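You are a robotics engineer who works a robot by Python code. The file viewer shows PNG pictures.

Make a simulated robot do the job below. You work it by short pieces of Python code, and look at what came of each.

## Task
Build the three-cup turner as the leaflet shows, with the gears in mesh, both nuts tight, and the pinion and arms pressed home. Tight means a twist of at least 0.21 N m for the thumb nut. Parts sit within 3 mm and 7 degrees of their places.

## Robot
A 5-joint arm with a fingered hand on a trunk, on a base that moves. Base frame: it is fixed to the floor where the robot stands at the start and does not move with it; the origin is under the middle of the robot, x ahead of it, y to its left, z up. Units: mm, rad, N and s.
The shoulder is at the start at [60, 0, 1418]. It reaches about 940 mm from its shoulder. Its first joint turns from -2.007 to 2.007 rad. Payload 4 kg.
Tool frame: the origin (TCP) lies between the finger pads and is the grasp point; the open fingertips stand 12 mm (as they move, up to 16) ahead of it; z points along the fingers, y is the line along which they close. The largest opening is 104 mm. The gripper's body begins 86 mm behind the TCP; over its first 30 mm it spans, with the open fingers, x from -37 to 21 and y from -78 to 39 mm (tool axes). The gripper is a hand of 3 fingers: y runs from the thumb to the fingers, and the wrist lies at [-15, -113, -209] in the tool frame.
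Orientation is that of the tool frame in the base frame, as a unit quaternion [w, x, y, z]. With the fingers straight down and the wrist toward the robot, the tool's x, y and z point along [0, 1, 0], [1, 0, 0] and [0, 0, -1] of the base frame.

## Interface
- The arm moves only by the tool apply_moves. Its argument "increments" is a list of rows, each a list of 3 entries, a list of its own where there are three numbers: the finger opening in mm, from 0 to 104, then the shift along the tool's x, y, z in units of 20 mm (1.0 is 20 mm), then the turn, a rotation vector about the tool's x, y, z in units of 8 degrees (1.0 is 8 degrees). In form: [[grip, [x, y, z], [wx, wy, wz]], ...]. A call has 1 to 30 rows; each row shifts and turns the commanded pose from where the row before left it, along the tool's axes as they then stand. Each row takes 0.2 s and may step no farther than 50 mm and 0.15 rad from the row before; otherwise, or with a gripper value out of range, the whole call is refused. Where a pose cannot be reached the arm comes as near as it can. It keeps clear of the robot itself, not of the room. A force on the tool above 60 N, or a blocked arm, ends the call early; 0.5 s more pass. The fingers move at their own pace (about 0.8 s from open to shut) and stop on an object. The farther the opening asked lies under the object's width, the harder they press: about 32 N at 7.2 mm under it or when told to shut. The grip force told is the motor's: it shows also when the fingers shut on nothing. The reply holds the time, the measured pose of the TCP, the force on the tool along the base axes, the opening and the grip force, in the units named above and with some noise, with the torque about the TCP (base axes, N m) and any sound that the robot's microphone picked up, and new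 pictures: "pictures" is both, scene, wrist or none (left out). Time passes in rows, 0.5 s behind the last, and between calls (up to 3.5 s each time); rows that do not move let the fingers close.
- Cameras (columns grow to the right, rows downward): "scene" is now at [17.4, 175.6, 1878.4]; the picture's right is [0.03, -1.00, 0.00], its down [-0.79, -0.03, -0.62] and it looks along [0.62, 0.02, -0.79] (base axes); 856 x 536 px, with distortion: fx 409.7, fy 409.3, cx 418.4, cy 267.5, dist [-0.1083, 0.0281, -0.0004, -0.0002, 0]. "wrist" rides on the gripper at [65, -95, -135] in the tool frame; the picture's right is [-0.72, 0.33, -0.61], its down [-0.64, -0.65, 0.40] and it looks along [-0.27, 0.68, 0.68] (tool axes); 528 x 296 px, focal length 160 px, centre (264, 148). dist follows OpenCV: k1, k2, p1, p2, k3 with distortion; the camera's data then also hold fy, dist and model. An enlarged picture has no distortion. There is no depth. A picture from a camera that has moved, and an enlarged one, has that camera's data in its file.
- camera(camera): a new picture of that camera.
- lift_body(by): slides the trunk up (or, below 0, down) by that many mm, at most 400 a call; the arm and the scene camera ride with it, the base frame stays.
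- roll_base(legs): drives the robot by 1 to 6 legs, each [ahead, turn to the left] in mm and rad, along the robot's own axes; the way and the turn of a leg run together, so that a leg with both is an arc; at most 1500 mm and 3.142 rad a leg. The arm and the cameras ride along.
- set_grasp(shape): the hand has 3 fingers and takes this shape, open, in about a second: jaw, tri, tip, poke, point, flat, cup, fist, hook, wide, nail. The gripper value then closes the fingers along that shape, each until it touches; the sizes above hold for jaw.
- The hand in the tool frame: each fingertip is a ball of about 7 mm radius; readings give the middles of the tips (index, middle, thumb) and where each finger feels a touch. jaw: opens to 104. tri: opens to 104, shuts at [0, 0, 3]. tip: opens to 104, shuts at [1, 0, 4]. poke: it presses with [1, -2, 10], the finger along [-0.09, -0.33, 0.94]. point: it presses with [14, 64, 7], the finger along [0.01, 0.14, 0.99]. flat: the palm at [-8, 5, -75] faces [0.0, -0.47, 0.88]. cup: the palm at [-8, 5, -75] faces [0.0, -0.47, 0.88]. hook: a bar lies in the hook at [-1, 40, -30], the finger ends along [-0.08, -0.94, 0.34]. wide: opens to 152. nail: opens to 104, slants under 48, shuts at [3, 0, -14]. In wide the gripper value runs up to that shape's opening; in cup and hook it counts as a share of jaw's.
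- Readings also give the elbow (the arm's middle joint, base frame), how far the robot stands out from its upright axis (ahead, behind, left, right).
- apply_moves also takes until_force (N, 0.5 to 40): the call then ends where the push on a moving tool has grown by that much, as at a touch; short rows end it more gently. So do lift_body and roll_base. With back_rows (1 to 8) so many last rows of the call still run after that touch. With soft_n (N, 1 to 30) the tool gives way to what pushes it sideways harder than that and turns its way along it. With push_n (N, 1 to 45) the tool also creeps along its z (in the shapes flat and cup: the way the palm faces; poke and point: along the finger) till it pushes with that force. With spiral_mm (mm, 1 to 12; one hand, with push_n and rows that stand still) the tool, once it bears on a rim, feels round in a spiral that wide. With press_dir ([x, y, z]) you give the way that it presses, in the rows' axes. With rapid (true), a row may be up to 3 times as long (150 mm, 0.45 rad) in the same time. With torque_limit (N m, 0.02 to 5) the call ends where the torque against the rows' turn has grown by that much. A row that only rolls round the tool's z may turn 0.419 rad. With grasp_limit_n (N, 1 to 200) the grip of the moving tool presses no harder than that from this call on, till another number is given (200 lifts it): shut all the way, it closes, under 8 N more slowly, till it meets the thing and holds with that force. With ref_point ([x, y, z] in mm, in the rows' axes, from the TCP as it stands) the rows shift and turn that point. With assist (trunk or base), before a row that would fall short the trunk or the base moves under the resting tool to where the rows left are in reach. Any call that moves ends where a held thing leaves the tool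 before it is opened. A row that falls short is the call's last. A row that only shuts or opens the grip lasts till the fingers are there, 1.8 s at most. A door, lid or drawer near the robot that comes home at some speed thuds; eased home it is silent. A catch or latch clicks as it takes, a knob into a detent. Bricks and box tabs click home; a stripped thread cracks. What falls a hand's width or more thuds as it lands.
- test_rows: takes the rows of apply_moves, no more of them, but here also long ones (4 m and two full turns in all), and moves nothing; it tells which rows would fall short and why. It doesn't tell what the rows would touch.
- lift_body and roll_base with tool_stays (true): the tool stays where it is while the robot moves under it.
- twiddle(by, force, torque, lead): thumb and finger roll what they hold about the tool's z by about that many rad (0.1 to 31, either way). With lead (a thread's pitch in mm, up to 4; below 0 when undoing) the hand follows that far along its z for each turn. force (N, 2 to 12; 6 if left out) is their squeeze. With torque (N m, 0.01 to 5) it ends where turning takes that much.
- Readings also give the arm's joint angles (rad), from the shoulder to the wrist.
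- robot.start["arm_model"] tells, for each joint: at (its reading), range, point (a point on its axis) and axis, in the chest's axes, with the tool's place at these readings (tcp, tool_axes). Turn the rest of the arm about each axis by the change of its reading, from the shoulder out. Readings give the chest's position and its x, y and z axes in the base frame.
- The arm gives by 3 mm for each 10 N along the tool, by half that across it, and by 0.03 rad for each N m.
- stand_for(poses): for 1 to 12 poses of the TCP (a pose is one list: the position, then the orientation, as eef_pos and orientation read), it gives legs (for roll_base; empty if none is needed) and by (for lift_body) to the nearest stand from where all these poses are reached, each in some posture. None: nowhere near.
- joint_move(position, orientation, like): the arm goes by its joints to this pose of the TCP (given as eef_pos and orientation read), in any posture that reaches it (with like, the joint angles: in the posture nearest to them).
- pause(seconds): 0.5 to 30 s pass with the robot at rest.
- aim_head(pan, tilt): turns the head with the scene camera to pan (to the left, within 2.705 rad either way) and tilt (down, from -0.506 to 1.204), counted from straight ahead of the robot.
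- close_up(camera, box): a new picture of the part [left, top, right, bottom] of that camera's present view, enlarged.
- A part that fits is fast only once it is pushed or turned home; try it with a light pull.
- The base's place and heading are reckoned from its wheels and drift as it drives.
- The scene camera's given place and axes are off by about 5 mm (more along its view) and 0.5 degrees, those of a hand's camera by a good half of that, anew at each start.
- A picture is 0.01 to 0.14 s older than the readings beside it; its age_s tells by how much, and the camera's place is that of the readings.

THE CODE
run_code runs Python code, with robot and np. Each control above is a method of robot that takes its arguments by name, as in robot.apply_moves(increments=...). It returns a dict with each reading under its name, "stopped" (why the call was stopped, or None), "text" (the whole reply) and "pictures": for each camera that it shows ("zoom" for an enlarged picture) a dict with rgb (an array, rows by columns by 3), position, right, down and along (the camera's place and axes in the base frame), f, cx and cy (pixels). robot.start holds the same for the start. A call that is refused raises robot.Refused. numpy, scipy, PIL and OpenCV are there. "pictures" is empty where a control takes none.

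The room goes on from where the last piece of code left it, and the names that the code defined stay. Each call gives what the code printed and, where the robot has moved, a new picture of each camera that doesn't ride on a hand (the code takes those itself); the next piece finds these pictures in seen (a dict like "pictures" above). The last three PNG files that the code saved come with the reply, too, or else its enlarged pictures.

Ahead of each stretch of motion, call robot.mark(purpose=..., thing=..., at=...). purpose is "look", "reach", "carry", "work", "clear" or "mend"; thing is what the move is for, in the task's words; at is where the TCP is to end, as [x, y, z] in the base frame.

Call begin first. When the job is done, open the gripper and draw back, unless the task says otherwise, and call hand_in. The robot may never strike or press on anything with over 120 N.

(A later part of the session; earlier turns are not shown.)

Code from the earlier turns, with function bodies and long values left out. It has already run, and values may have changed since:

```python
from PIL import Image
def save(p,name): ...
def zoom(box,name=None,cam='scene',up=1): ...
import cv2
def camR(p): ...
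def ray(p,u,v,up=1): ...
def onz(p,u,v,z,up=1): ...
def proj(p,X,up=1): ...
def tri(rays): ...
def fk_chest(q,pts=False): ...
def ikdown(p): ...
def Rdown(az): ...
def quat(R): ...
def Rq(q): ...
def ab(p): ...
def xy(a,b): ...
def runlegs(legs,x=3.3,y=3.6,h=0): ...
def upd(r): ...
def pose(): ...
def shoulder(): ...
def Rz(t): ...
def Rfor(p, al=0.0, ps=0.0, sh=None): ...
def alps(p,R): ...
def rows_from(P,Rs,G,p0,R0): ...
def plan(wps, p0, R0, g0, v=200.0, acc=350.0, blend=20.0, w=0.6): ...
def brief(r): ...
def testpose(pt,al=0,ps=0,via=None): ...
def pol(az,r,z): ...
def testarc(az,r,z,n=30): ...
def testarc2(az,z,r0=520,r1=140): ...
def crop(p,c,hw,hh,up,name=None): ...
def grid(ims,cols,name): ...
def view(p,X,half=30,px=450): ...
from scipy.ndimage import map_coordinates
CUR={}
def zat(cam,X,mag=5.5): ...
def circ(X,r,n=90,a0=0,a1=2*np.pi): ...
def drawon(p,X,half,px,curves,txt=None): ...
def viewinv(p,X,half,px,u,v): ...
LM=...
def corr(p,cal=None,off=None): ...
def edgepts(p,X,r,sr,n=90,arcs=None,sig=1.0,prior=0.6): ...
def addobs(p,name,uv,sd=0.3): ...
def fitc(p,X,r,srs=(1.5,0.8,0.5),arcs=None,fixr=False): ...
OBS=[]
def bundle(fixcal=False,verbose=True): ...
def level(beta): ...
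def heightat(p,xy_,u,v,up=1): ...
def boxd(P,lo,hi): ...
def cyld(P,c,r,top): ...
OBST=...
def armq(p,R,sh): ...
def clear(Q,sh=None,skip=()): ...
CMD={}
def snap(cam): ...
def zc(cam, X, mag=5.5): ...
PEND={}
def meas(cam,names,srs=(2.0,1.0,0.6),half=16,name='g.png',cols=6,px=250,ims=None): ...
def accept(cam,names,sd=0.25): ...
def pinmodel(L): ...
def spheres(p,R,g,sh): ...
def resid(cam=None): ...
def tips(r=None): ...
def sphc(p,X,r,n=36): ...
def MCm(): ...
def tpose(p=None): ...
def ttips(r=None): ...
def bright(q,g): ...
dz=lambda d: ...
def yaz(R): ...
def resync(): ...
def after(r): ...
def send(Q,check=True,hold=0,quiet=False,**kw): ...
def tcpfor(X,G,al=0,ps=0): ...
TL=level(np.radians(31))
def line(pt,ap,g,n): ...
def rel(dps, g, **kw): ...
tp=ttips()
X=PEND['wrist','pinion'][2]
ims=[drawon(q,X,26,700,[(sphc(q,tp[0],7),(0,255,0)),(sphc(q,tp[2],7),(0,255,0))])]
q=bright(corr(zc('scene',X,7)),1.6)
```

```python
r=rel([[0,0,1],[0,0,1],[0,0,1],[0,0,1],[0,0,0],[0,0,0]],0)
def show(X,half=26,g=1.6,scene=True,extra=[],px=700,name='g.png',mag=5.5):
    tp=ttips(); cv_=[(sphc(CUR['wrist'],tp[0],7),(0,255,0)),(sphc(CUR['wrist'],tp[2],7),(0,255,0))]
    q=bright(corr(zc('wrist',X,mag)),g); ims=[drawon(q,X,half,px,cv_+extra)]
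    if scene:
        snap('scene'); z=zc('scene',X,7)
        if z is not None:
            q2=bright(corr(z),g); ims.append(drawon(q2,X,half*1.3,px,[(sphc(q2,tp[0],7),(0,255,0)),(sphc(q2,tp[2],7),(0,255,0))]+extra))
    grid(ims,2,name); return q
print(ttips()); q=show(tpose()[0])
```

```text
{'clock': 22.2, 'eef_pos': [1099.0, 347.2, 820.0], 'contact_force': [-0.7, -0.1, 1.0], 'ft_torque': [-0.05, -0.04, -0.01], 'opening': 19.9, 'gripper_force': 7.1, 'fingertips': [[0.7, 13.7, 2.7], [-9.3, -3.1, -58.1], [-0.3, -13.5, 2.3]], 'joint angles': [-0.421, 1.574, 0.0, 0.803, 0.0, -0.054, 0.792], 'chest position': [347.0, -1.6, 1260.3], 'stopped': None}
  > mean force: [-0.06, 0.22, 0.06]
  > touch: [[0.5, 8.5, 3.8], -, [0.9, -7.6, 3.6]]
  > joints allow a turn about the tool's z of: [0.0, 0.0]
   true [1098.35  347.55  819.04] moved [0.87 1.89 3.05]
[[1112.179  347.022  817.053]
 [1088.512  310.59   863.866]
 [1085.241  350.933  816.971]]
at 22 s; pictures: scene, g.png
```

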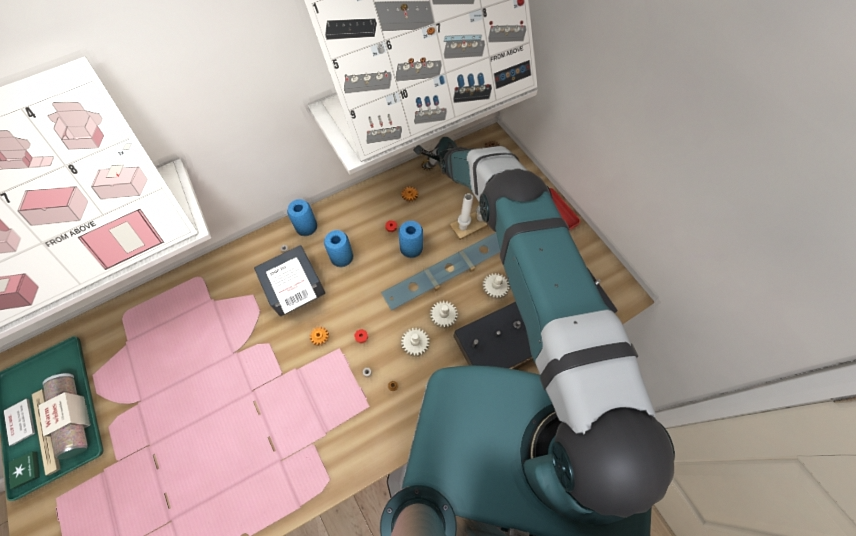

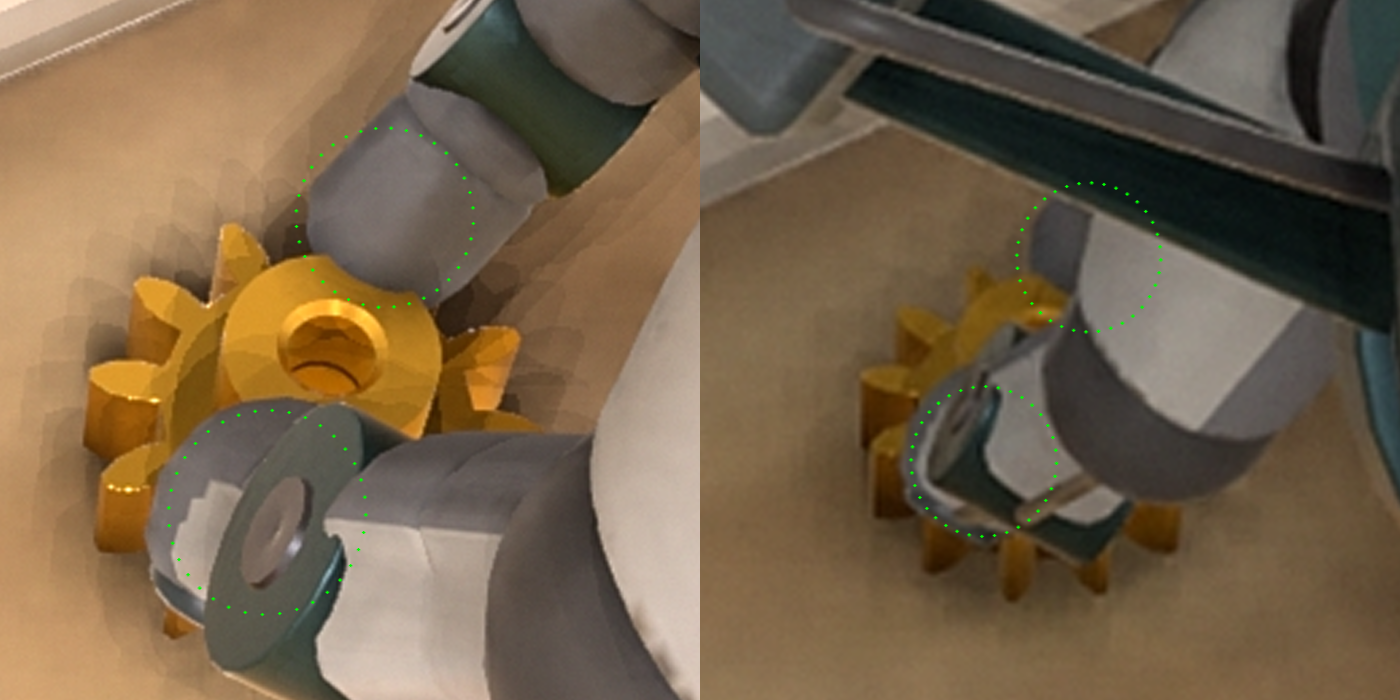

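```python
p,R=tpose(); uv=viewinv(q,p,26,700,333,346); o,d=ray(q,*uv)
# the hub's axis is at tool y = 0.45 on the level pinch line
yv=R[:,1]; t=np.dot(p+0.45*yv-o,yv)/np.dot(d,yv); Xh=o+t*d; print('hub top',Xh,'tool',R.T@(Xh-p),'tips',ttips()[[0,2],2])
X2,r2,e=fitc(q,Xh,4.1,srs=(0.5,0.3)); print(X2,r2,e)
qs=bright(corr(zc('scene',Xh,7)),1.6)
ims=[drawon(v,Xh,26,700,[(circ(X2,8),(0,255,0)),(circ(X2-dz(8),17.4,180),(0,255,255)),(circ(X2-dz(18),17.4,180),(255,0,255))]) for v in (q,qs)]
grid(ims,2,'g.png')
```

```text
hub top [1099.043  348.833  817.968] tool [0.628 0.45  1.64 ] tips [817.053 816.971]
[1098.942  348.861  817.968] 4.2085199400918665 0.006848401152244675
at 22 s; pictures: g.png
```

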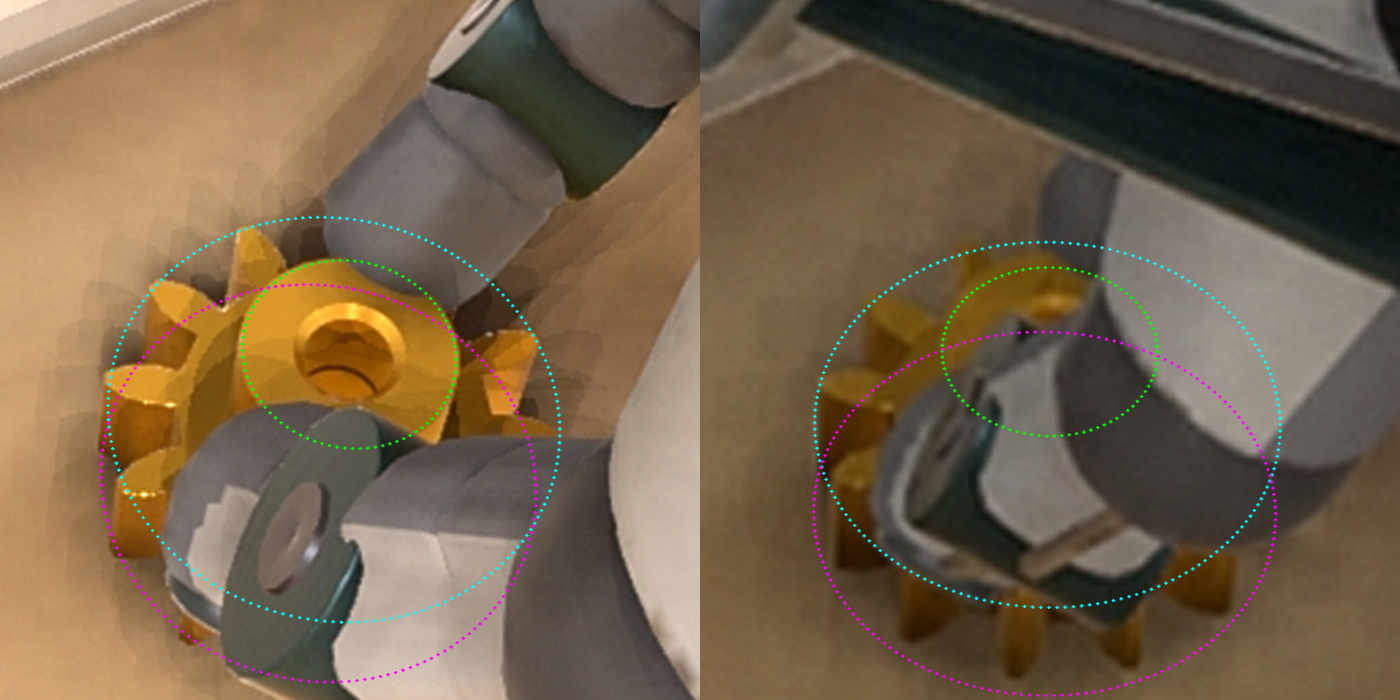

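```python
robot.mark(purpose='carry',thing='pinion',at=[673,-22,872])
HUB0=R.T@(X2-p)
r=rel([[-0.5,0,2],[-1,-0.5,3],[-1,-0.5,3]],0)
p,R=tpose(); Xh=p+R@HUB0; q=show(Xh,extra=[(circ(Xh,8),(0,255,255)),(circ(Xh,4.2),(0,255,255))])
X2,r2,e=fitc(q,Xh,4.2,srs=(1,0.5,0.3)); print(R.T@(X2-p),HUB0,r2,e)
```

```text
{'clock': 23.1, 'eef_pos': [1096.8, 346.7, 825.1], 'contact_force': [0.4, 0.4, -0.8], 'ft_torque': [0.01, 0.03, 0.0], 'opening': 13.8, 'gripper_force': 6.6, 'fingertips': [[0.1, 13.4, 4.1], [-8.7, -2.1, -59.2], [-0.4, -12.5, 2.5]], 'joint angles': [-0.421, 1.545, 0.0, 0.846, 0.0, -0.07, 0.792], 'chest position': [347.1, -1.6, 1260.2], 'stopped': None}
  > touch: [[0.2, 8.2, 3.5], -, [-0.5, -7.1, 3.5]]
  > joints allow a turn about the tool's z of: [0.0, 0.0]
   true [1098.29  346.62  825.3 ] moved [-0.06 -0.92  6.26]
[ 0.832 -0.571  1.767] [0.636 0.346 1.645] 4.089132746074162 0.049406615744527704
at 23 s; pictures: scene, g.png
```

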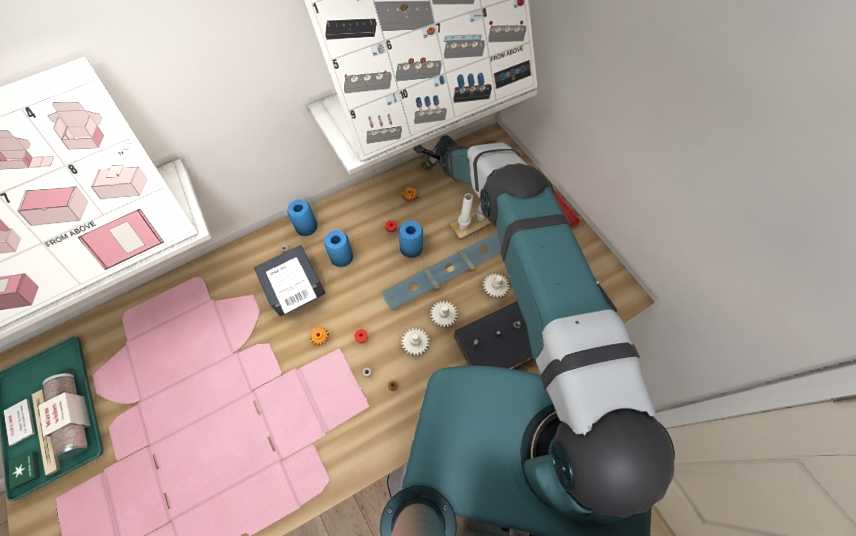

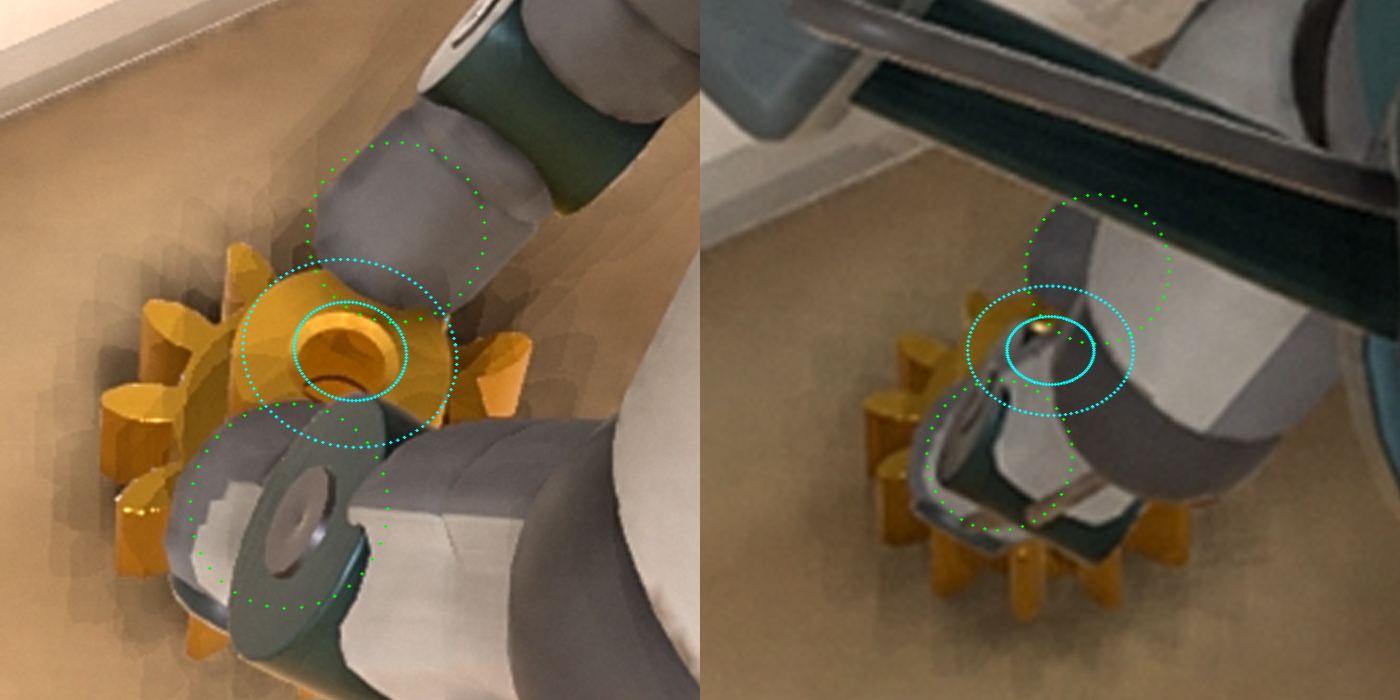

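```python
r=upd(robot.pause(seconds=2)); brief(r); resync()
p,R=tpose(); Xh=p+R@HUB0; q=show(Xh,extra=[(circ(Xh,8),(0,255,255)),(circ(Xh,4.2),(0,255,255))])
X2,r2,e=fitc(q,Xh,4.2,srs=(1,0.5,0.3)); print(R.T@(X2-p),HUB0,r2,e,p)
```

```text
{'clock': 25.1, 'eef_pos': [1096.7, 346.7, 825.0], 'contact_force': [-1.0, 0.3, 0.4], 'ft_torque': [0.0, -0.02, -0.01], 'opening': 13.8, 'gripper_force': 7.0, 'fingertips': [[0.1, 13.4, 4.1], [-8.7, -2.1, -59.2], [-0.4, -12.5, 2.5]], 'joint angles': [-0.422, 1.545, 0.0, 0.846, 0.0, -0.068, 0.792], 'chest position': [347.1, -1.6, 1260.3], 'stopped': None}
  > mean force: [0.09, 0.04, -0.74]
  > touch: [[-0.1, 7.4, 4.4], -, [-0.1, -6.9, 3.0]]
[ 0.841 -0.562  1.772] [0.636 0.346 1.645] 4.0898147659817266 0.044715839099346094 [1098.194  346.691  825.142]
at 25 s; pictures: scene, g.png
```

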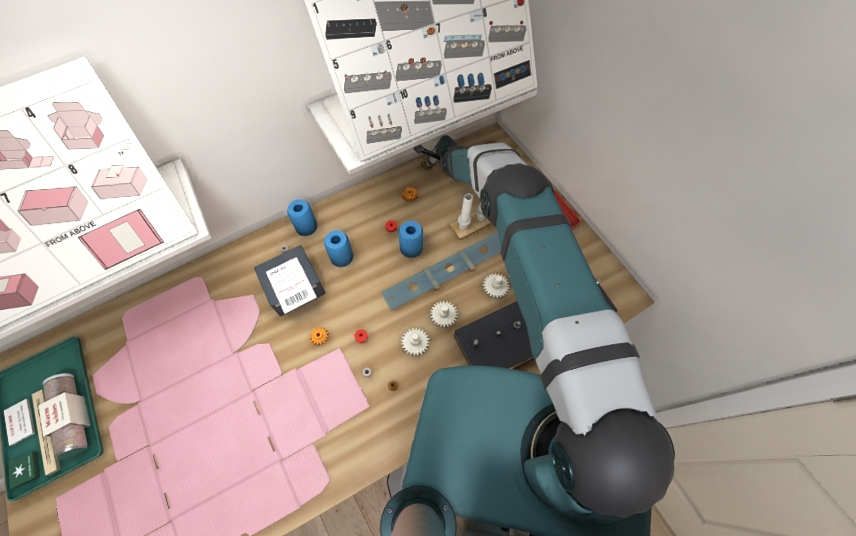

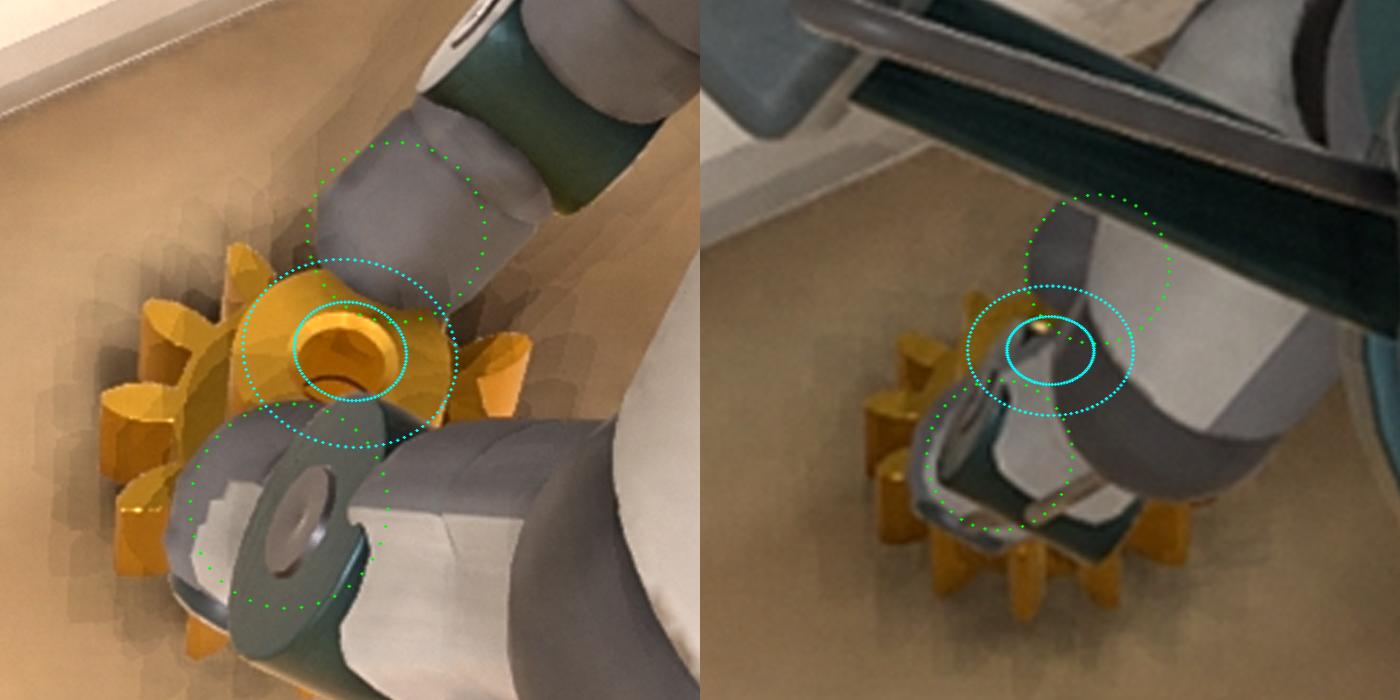

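```python
HUB=R.T@(X2-p)
p1=pol(22,425,935)
Q=plan([list(pol(27.6,735,850))+list(TL)+[0],list(pol(28.8,665,890))+list(TL)+[0],list(pol(31,565,958))+list(TL)+[0],list(pol(30,490,958))+list(TL)+[0],list(p1)+list(TL)+[0]],CMD['p'],CMD['R'],0,v=130,acc=200)
print(clear(Q)); 
B=Q[:,:3]-dz(20)
print('pinion clearance',{k:round((OBST[k](B)-18).min()) for k in ['arm1','foam3']},(cyld(B,LM['idlerA'],23,822)-18).min())
r=send(Q)
if not r['stopped']:
    r=upd(robot.lift_body(by=90,tool_stays=True)); brief(r); resync()
    w=CUR['wrist']; Image.fromarray(w['rgb']).resize((1584,888),Image.LANCZOS).save('w.png')
    p,R=tpose(); Xh=p+R@HUB; q=show(Xh,extra=[(circ(Xh,8),(0,255,255)),(circ(Xh,4.2),(0,255,255))])
```

```text
({'shelf': (28.8, 6, 30), 'wall': (34.6, 0, 4), 'arm1': (28.3, 1, 31), 'arm2': (42.1, 0, 31)}, 304, 662)
pinion clearance {'arm1': 48, 'foam3': 40} 26.01054756674695
{'clock': 26.8, 'eef_pos': [1032.2, 331.3, 866.5], 'contact_force': [-0.3, 0.5, 0.0], 'ft_torque': [0.03, -0.01, 0.0], 'opening': 0.0, 'gripper_force': 2.8, 'fingertips': [[1.3, 7.8, 4.7], [-9.1, -3.9, -47.7], [-0.2, -8.3, 3.1]], 'joint angles': [-0.438, 1.264, 0.0, 1.354, 0.0, -0.3, 0.784], 'chest position': [347.2, -1.5, 1260.3], 'stopped': 'stopped in row 7: the held thing left the tool; the commanded pose is now the measured one'}
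  > joints allow a turn about the tool's z of: [0.0, 0.0]
  > stopped in row 7: the held thing left the tool; the commanded pose is now the measured one
   true [1032.    330.22  868.  ] err [230.84 172.67 -67.  ] [  0.9  -4.2 137. ]
at 27 s; pictures: scene
```

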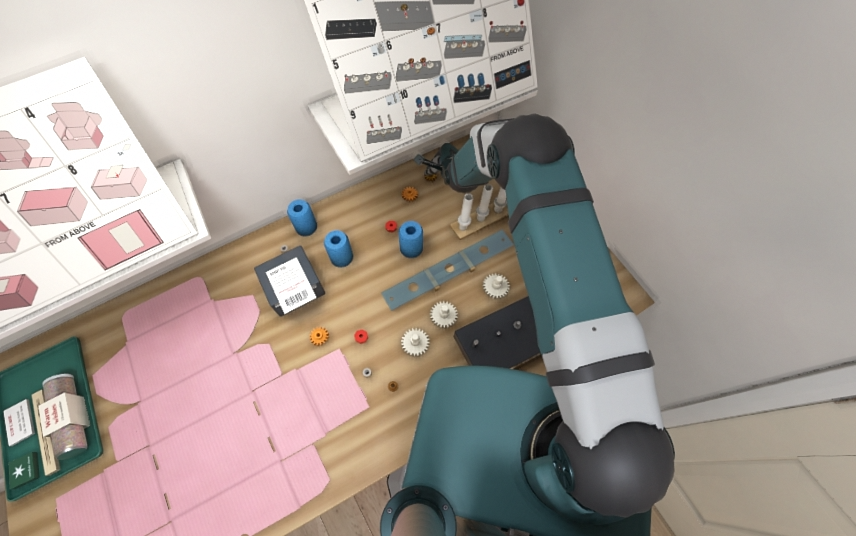

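```python
w=snap('wrist'); s=snap('scene'); Image.fromarray(w['rgb']).resize((1584,888),Image.LANCZOS).save('w.png')
X=onz(corr(s),431,177,810); print(X)
q=show(X,half=40,mag=4)
```

```text
[1056.58   328.899  810.   ]
at 27 s; pictures: w.png, g.png
```

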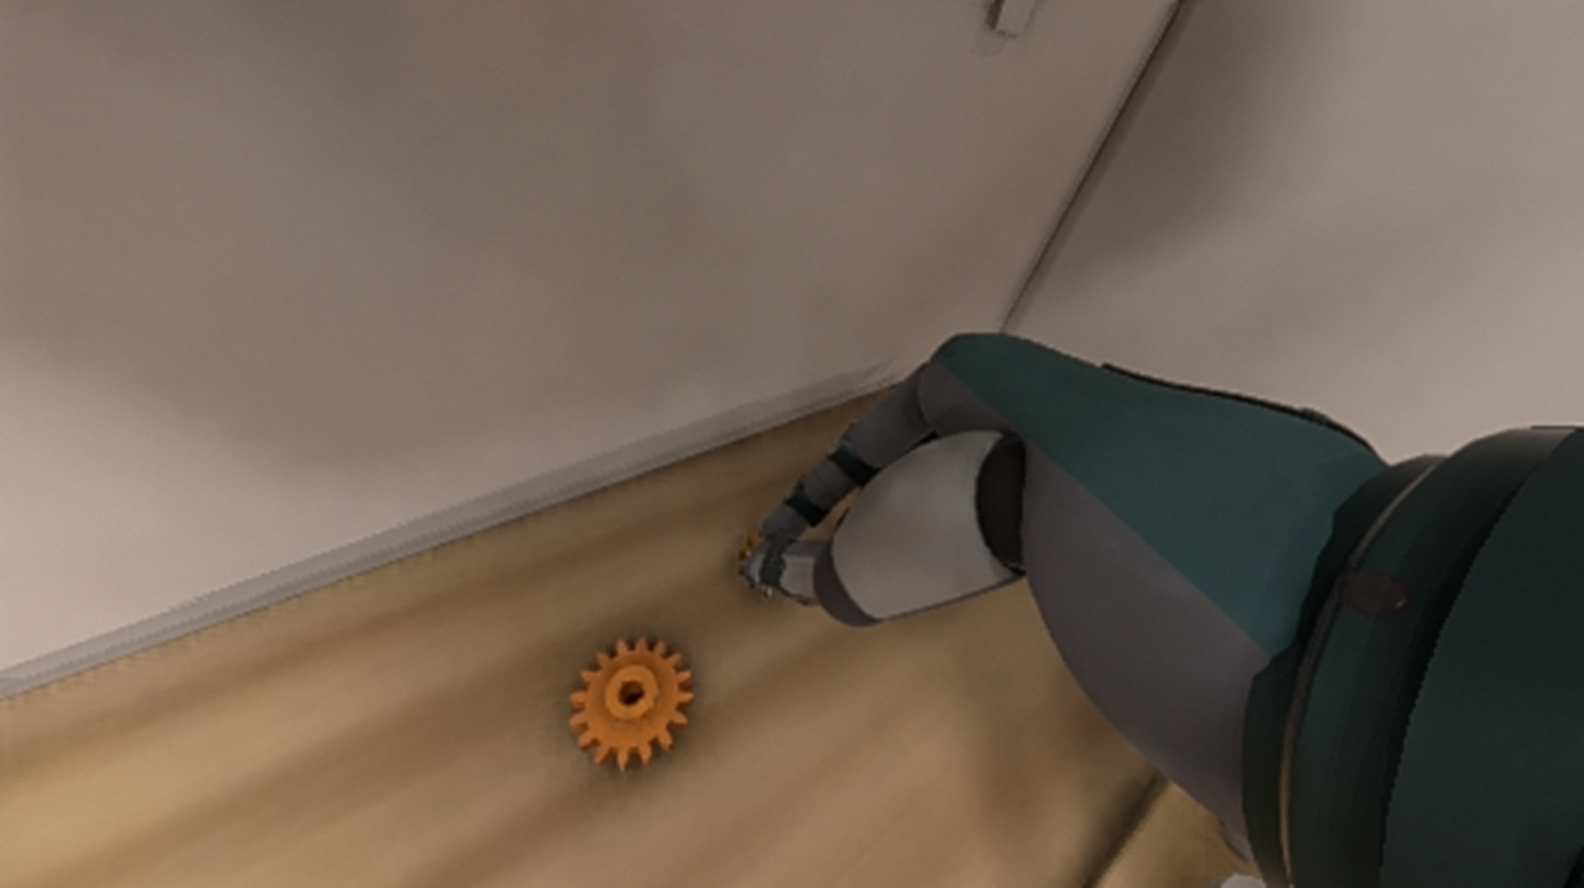

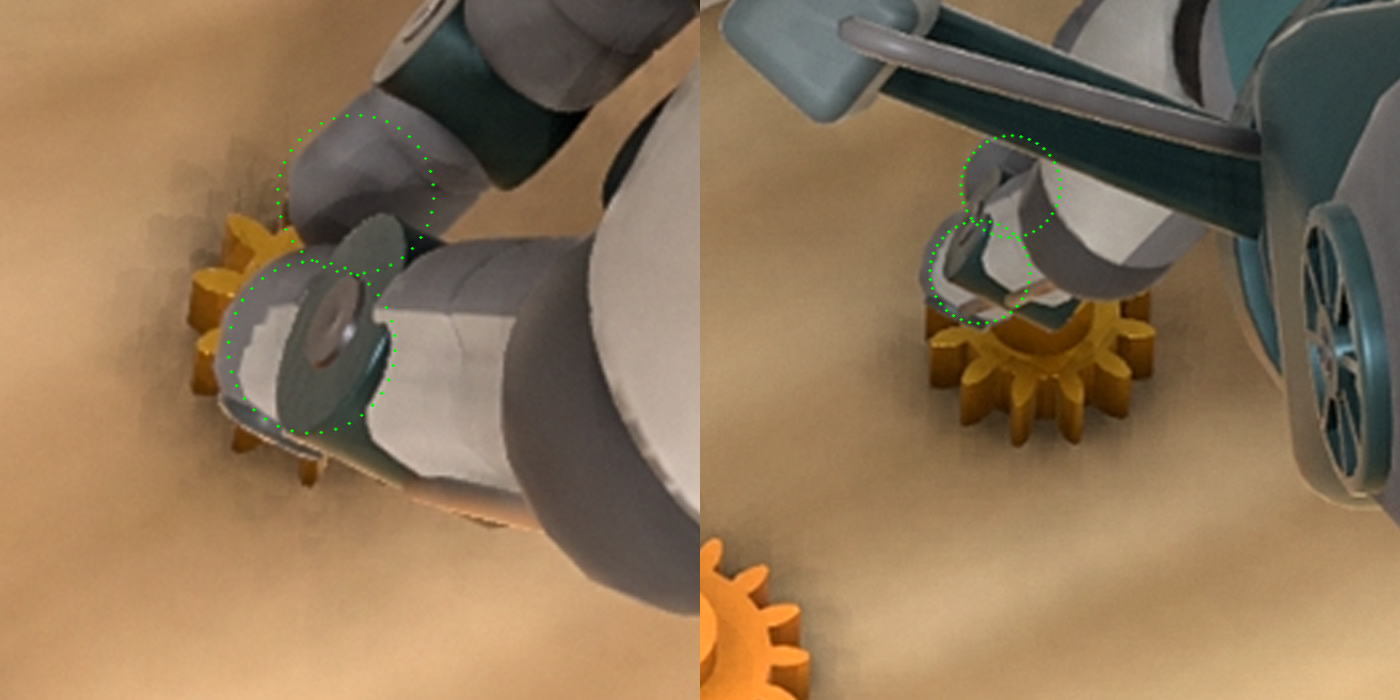

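```python
robot.mark(purpose='mend',thing='pinion',at=[1058,329,810])
r=upd(robot.set_grasp(shape='nail')); brief(r); resync(); snap('scene')
OBS[:]=[(p_,('pinion0' if n=='pinion' else n),uv,sd) for p_,n,uv,sd in OBS]; LM['pinion0']=LM['pinion'].copy()
LM['pinion']=np.array([1058.,329,819])
X=LM['pinion']; q=show(X,half=30,mag=5.5)
```

```text
{'clock': 27.7, 'eef_pos': [1032.0, 331.0, 866.6], 'contact_force': [0.1, 1.1, 0.1], 'ft_torque': [0.03, -0.02, 0.02], 'opening': 90.9, 'gripper_force': 0.1, 'fingertips': [[-0.6, 56.6, 1.3], [-9.1, -3.9, -47.7], [0.4, -54.7, 3.1]], 'joint angles': [-0.438, 1.265, 0.0, 1.354, 0.0, -0.3, 0.784], 'chest position': [346.9, -1.7, 1260.3], 'stopped': None}
at 31 s; pictures: scene, g.png
```

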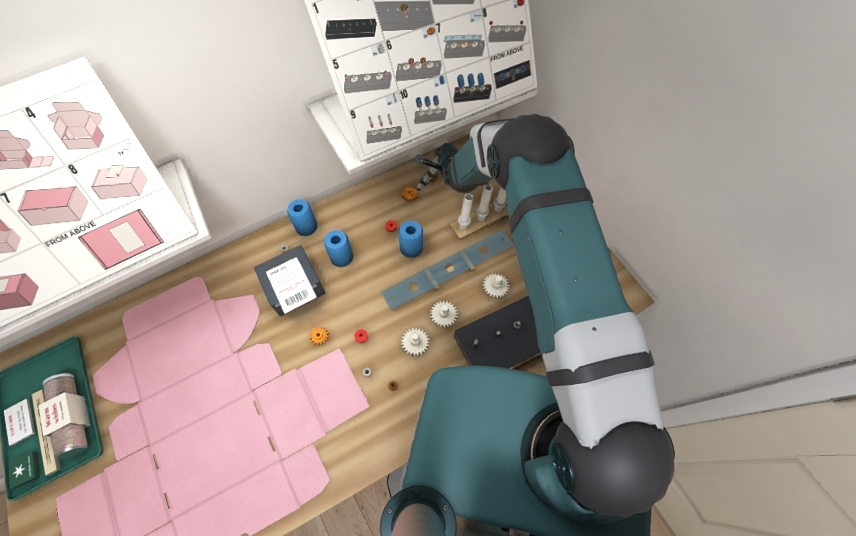

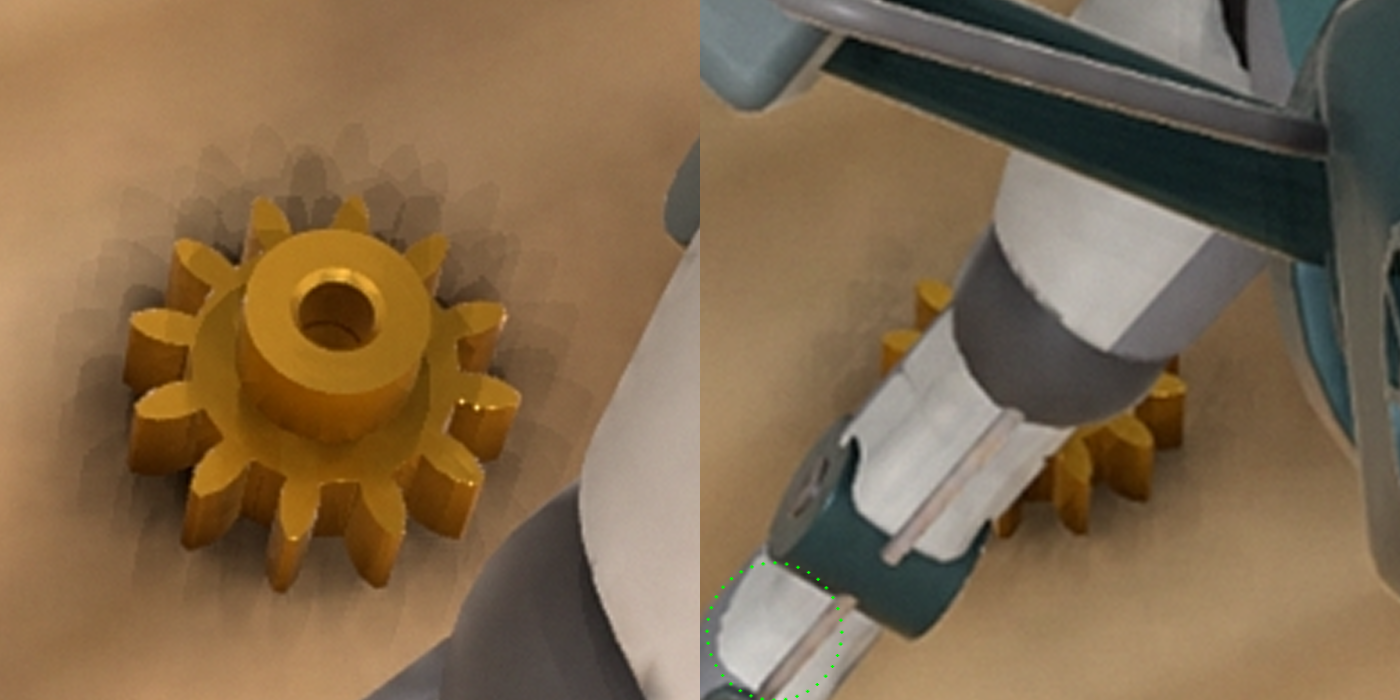

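```python
def gearpts(X,N,ph,m=2.5):
    rp=N*m/2; prof=np.array([[rp-2.6,1.45],[rp-1.5,1.62],[rp-0.5,1.68],[rp+0.5,1.5],[rp+1.3,1.15],[rp+2.0,0.75]])
    loc=np.vstack([prof,prof*[1,-1],[[rp+2.45,0]]]); a=np.radians(ph)+np.arange(N)*2*np.pi/N
    x=np.outer(np.cos(a),loc[:,0])-np.outer(np.sin(a),loc[:,1]); y=np.outer(np.sin(a),loc[:,0])+np.outer(np.cos(a),loc[:,1])
    return np.array(X)+np.c_[x.ravel(),y.ravel(),0*x.ravel()]
def gradmag(q,sig=1.2):
    im=cv2.GaussianBlur(np.asarray(q['rgb']).astype(np.float32),(0,0),sig)
    return np.sqrt(np.sqrt((cv2.Sobel(im,cv2.CV_32F,1,0)**2+cv2.Sobel(im,cv2.CV_32F,0,1)**2).sum(2)))
def fitgear(q,X,N,free=True):
    from scipy.optimize import minimize
    G=gradmag(q)
    def sc(x):
        uv=proj(q,gearpts(np.array(X)+[x[1],x[2],0],N,x[0])); return -map_coordinates(G,[uv[:,1],uv[:,0]],order=1,cval=0).mean()
    phs=np.arange(0,360/N,0.5); s=[sc([a,0,0]) for a in phs]; x=[phs[np.argmin(s)],0,0]
    if free: x=minimize(sc,x,method='Nelder-Mead',options={'initial_simplex':[x,np.add(x,[0.7,0,0]),np.add(x,[0,0.3,0]),np.add(x,[0,0,0.3])]}).x
    return x[0]%(360/N),np.array(X)+[x[1],x[2],0],round(float(-sc(x)/-np.median(s)),2)
X=onz(q,*viewinv(q,X,30,700,338,310),819); X,r_,e=fitc(q,X,8); print(X,r_,e); LM['pinion']=X
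ph,Xg,s=fitgear(q,X-dz(8),12); print(ph,Xg,s)
grid([drawon(q,X-dz(8),24,600,[(gearpts(Xg,12,ph),(0,255,0)),(circ(X,8),(0,255,255))])],1,'g.png')
T=801.
for b in [0,5,8,12,16,20]:
    tl=level(np.radians(b)) if b else (0,0); pt=np.array([X[0],X[1],T+6])
    print(b,yaz(Rfor(pt,*tl)),clear([list(pt)+list(tl)+[46]]),clear([list(pt+dz(10))+list(tl)+[46]])[0]['shelf'] if b<20 else '')
```

```text
[1061.638  330.826  819.   ] 8.186888022262746 0.022037962917130432
2.4665521835178037 [1061.464  330.828  811.   ] 1.58
0 25.754437043508652 ({'shelf': (11.9, 0, 32), 'leaflet': (29.1, 0, 32), 'wall': (41.8, 0, 4)}, 667, 667) (3.7, 0, 32)
5 18.77139207897719 ({'shelf': (15.5, 0, 32), 'leaflet': (32.9, 0, 32), 'wall': (44.2, 0, 4)}, 665, 665) (7.5, 0, 32)
8 14.69243621942029 ({'shelf': (18.7, 0, 32), 'leaflet': (36.2, 0, 32), 'arm1': (44.9, 0, 31)}, 663, 663) (11.0, 0, 32)
12 9.476020662802544 ({'shelf': (24.3, 0, 32), 'leaflet': (41.8, 0, 32), 'arm1': (38.4, 0, 31)}, 659, 659) (16.8, 0, 32)
16 4.587620607458786 ({'shelf': (31.1, 0, 32), 'arm1': (30.5, 0, 31)}, 655, 655) (23.9, 0, 32)
20 0.08086971094037107 ({'shelf': (39.2, 0, 32), 'arm1': (21.6, 0, 31), 'arm2': (40.6, 0, 31)}, 650, 650)
at 31 s; pictures: g.png
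```

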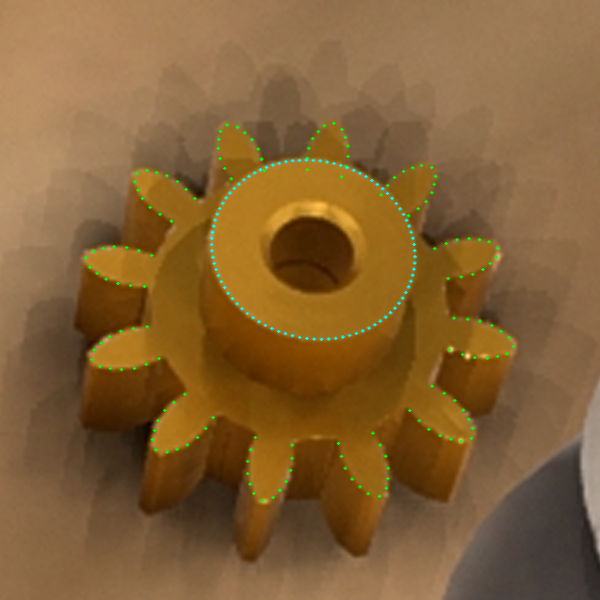

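```python
TL=level(np.radians(9)); X=LM['pinion']; er=(X-shoulder())*[1,1,0]; er/=np.linalg.norm(er)
ey=Rfor(X,*TL)[:,1]
pt=X-30*ey; pt[2]=838
Q=plan([list(pt)+list(TL)+[47]],CMD['p'],CMD['R'],100,v=80,acc=150); print(Q.round(1)); print(clear(Q))
r=send(Q,hold=1)
tp=ttips(); print(tp); q=show((tp[0]+tp[2])/2,half=45,mag=4)
```

```text
[[1032.   329.9  867.     0.2    0.8   98.5]
 [1032.   329.4  864.5    0.2    0.7   94. ]
 [1032.1  328.5  860.3    0.1    0.6   86.4]
 [1032.2  327.5  855.4    0.1    0.6   77.8]
 [1032.3  326.5  850.5    0.1    0.5   69.2]
 [1032.3  325.5  845.6    0.1    0.4   60.6]
 [1032.4  324.6  841.4    0.     0.3   53. ]
 [1032.4  324.1  838.9    0.     0.3   48.5]
 [1032.4  323.9  838.     0.     0.3   47. ]]
({'shelf': (15.3, 8, 31), 'leaflet': (32.9, 8, 31), 'arm1': (33.0, 0, 27)}, 589, 623)
{'clock': 35.4, 'eef_pos': [1032.1, 324.3, 839.2], 'contact_force': [0.3, 0.3, 0.2], 'ft_torque': [0.0, 0.01, 0.01], 'opening': 42.1, 'gripper_force': 0.1, 'fingertips': [[2.4, 26.7, -14.2], [-9.1, -3.9, -47.7], [0.8, -27.8, -13.6]], 'joint angles': [-0.447, 1.337, 0.0, 1.154, 0.0, -0.012, 0.255], 'chest position': [347.0, -1.7, 1260.3], 'stopped': None}
  > joints allow a turn about the tool's z of: [0.0, 0.0]
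   true [1032.19  323.84  839.16] err [-0.26 -0.06  1.16] [-1.4 -1.4  2.1]
[[1058.046  330.453  853.591]
 [1032.319  306.999  884.878]
 [1005.521  315.844  852.696]]
at 35 s; pictures: scene, g.png
```

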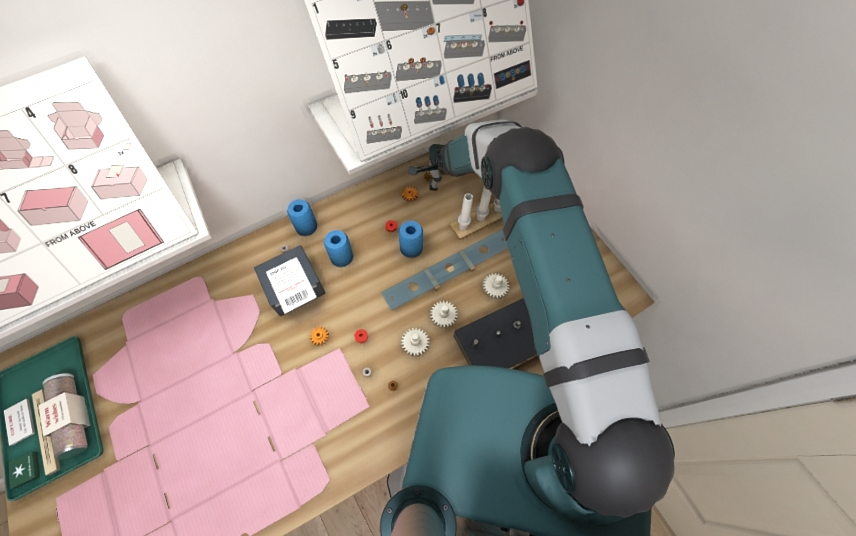

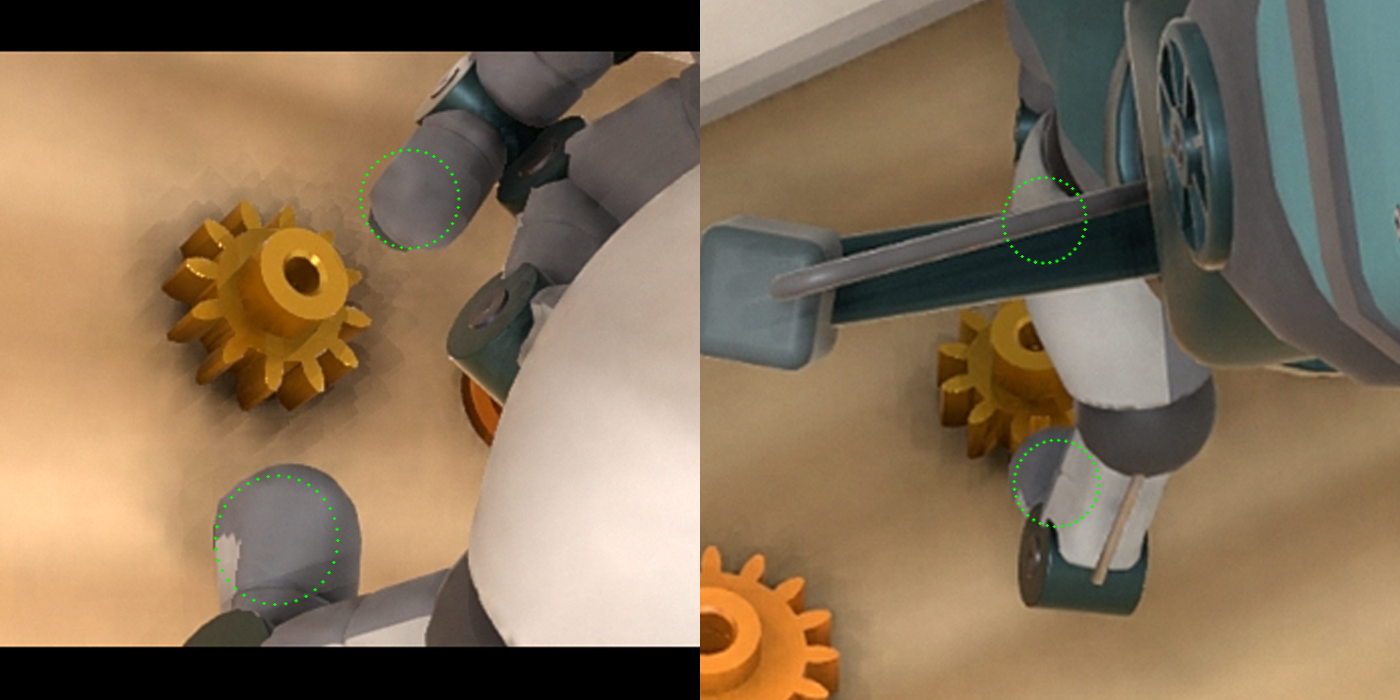

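```python
TL=level(np.radians(6)); GN=np.array([1.3,-0.2,-13.9]); ey=Rfor(X,*TL)[:,1]
def wp(Xg,g,G=None,ap=None):
    ap=TL if ap is None else ap; G=GN if G is None else G
    return list(tcpfor(Xg,G,*ap))+list(ap)+[g]
def atz(X,z): return np.array([X[0],X[1],z],float)
Q=plan([wp(atz(X,834)-5*ey,48),wp(atz(X,823),48),wp(atz(X,T+8+5),48)],CMD['p'],CMD['R'],47,v=50,acc=100,blend=5); print(clear(Q))
r=send(Q)
tp=ttips(); print(tp,(tp[0]+tp[2])/2); q=show(X-dz(8),half=40,mag=4); X2,r_,e=fitc(q,X,8); print(X2,r_,e)
```

```text
({'shelf': (9.4, 3, 32), 'leaflet': (27.0, 3, 32), 'wall': (44.5, 6, 4), 'arm1': (42.7, 7, 31)}, 625, 667)
{'clock': 37.3, 'eef_pos': [1062.1, 332.4, 799.3], 'contact_force': [-0.7, 0.0, 0.8], 'ft_torque': [0.0, 0.05, -0.01], 'opening': 47.1, 'gripper_force': 0.1, 'fingertips': [[1.6, 30.6, -14.6], [-8.6, -4.5, -46.8], [0.8, -30.7, -13.6]], 'joint angles': [-0.443, 1.548, 0.0, 0.806, 0.0, 0.131, 0.173], 'chest position': [347.0, -1.7, 1260.3], 'stopped': None}
  > joints allow a turn about the tool's z of: [0.0, 0.0]
   true [1062.34  331.99  799.66] err [ 0.56  0.95 -0.38] [-1.1 -2.7 -0.7]
[[1091.484  341.199  814.413]
 [1061.933  317.859  845.315]
 [1033.189  322.237  813.196]] [1062.336  331.718  813.804]
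[1062.431  331.472  819.   ] 8.209422637699161 0.047054118109291526
at 37 s; pictures: scene, g.png
```

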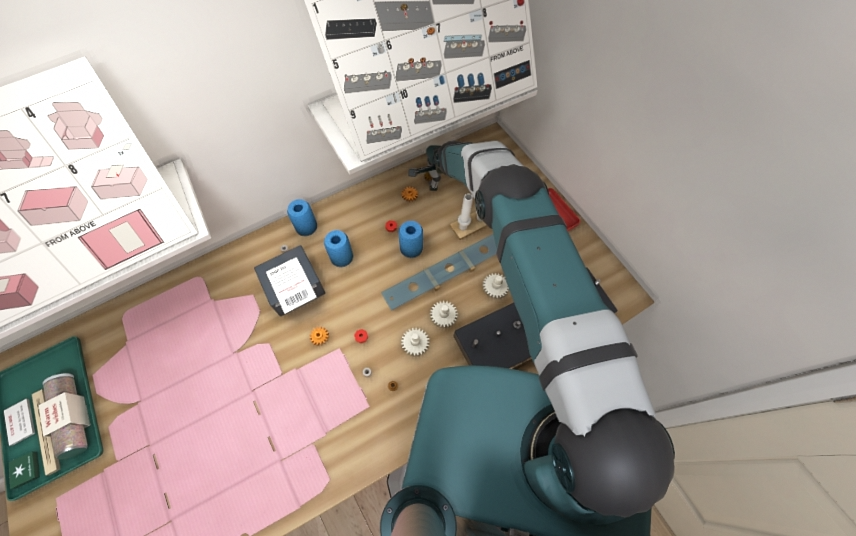

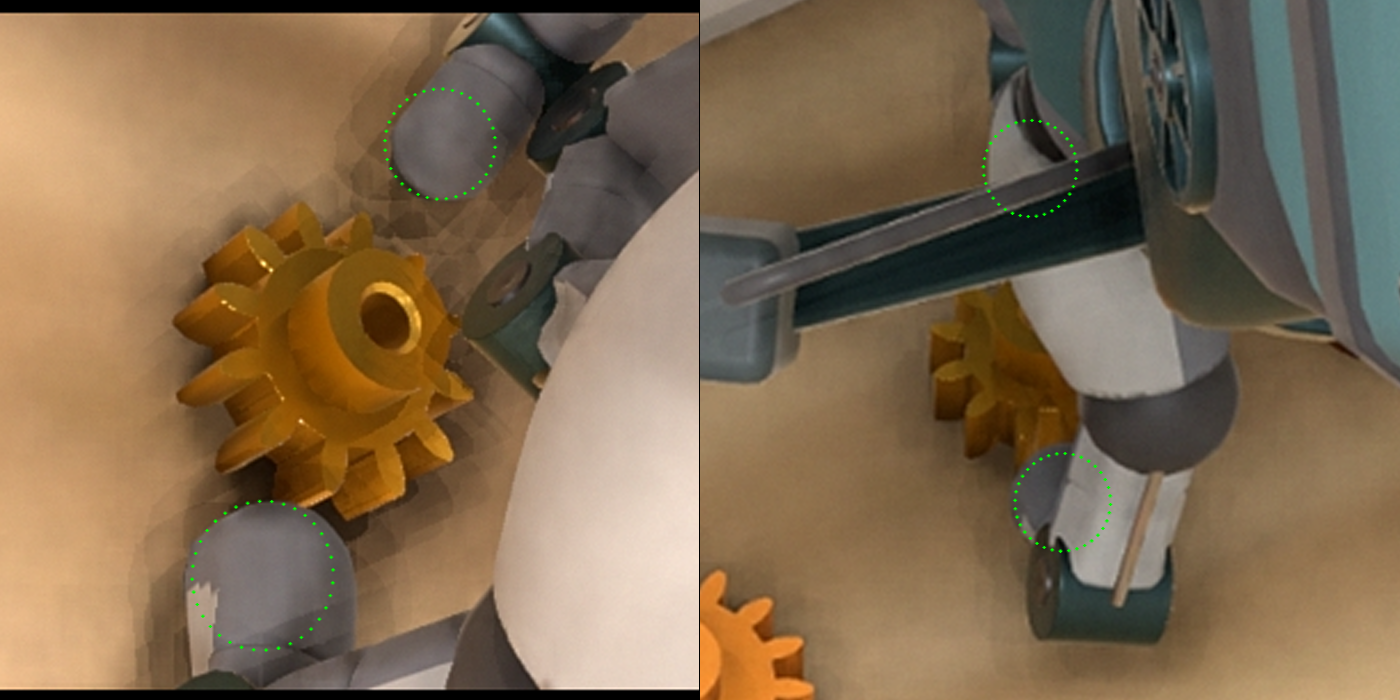

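```python
def down(): return [float(x) for x in CMD['R'].T@np.array([0,0,-1.])]
r=rel([[0,0,-2],[0,0,-1]]+[[0,0,0]]*4,48,push_n=3,press_dir=down())
tp=ttips(); print(tp,(tp[0]+tp[2])/2); q=show(X-dz(8),half=40,mag=4); X2,r_,e=fitc(q,X,8); print(X2,r_,e)
```

```text
{'clock': 38.7, 'eef_pos': [1062.6, 333.0, 794.6], 'contact_force': [0.7, 1.2, 3.8], 'ft_torque': [-0.05, 0.06, -0.01], 'opening': 47.2, 'gripper_force': 0.2, 'fingertips': [[1.6, 30.6, -14.6], [-8.6, -4.5, -46.8], [0.6, -31.6, -13.7]], 'joint angles': [-0.443, 1.567, 0.0, 0.782, 0.0, 0.138, 0.173], 'chest position': [346.7, -1.7, 1260.2], 'stopped': None}
  > mean force: [0.31, 0.01, 2.8]
  > touch: [-, -, [-2.4, -26.2, -5.8]]
  > joints allow a turn about the tool's z of: [0.0, 0.0]
   true [1062.62  334.34  794.43] moved [ 0.28  2.36 -5.23]
[[1091.777  343.553  809.154]
 [1062.308  320.105  840.051]
 [1032.707  324.056  808.07 ]] [1062.242  333.805  808.612]
[1061.023  330.777  819.   ] 6.944089039246341 0.1482602812841301
at 39 s; pictures: scene, g.png
```

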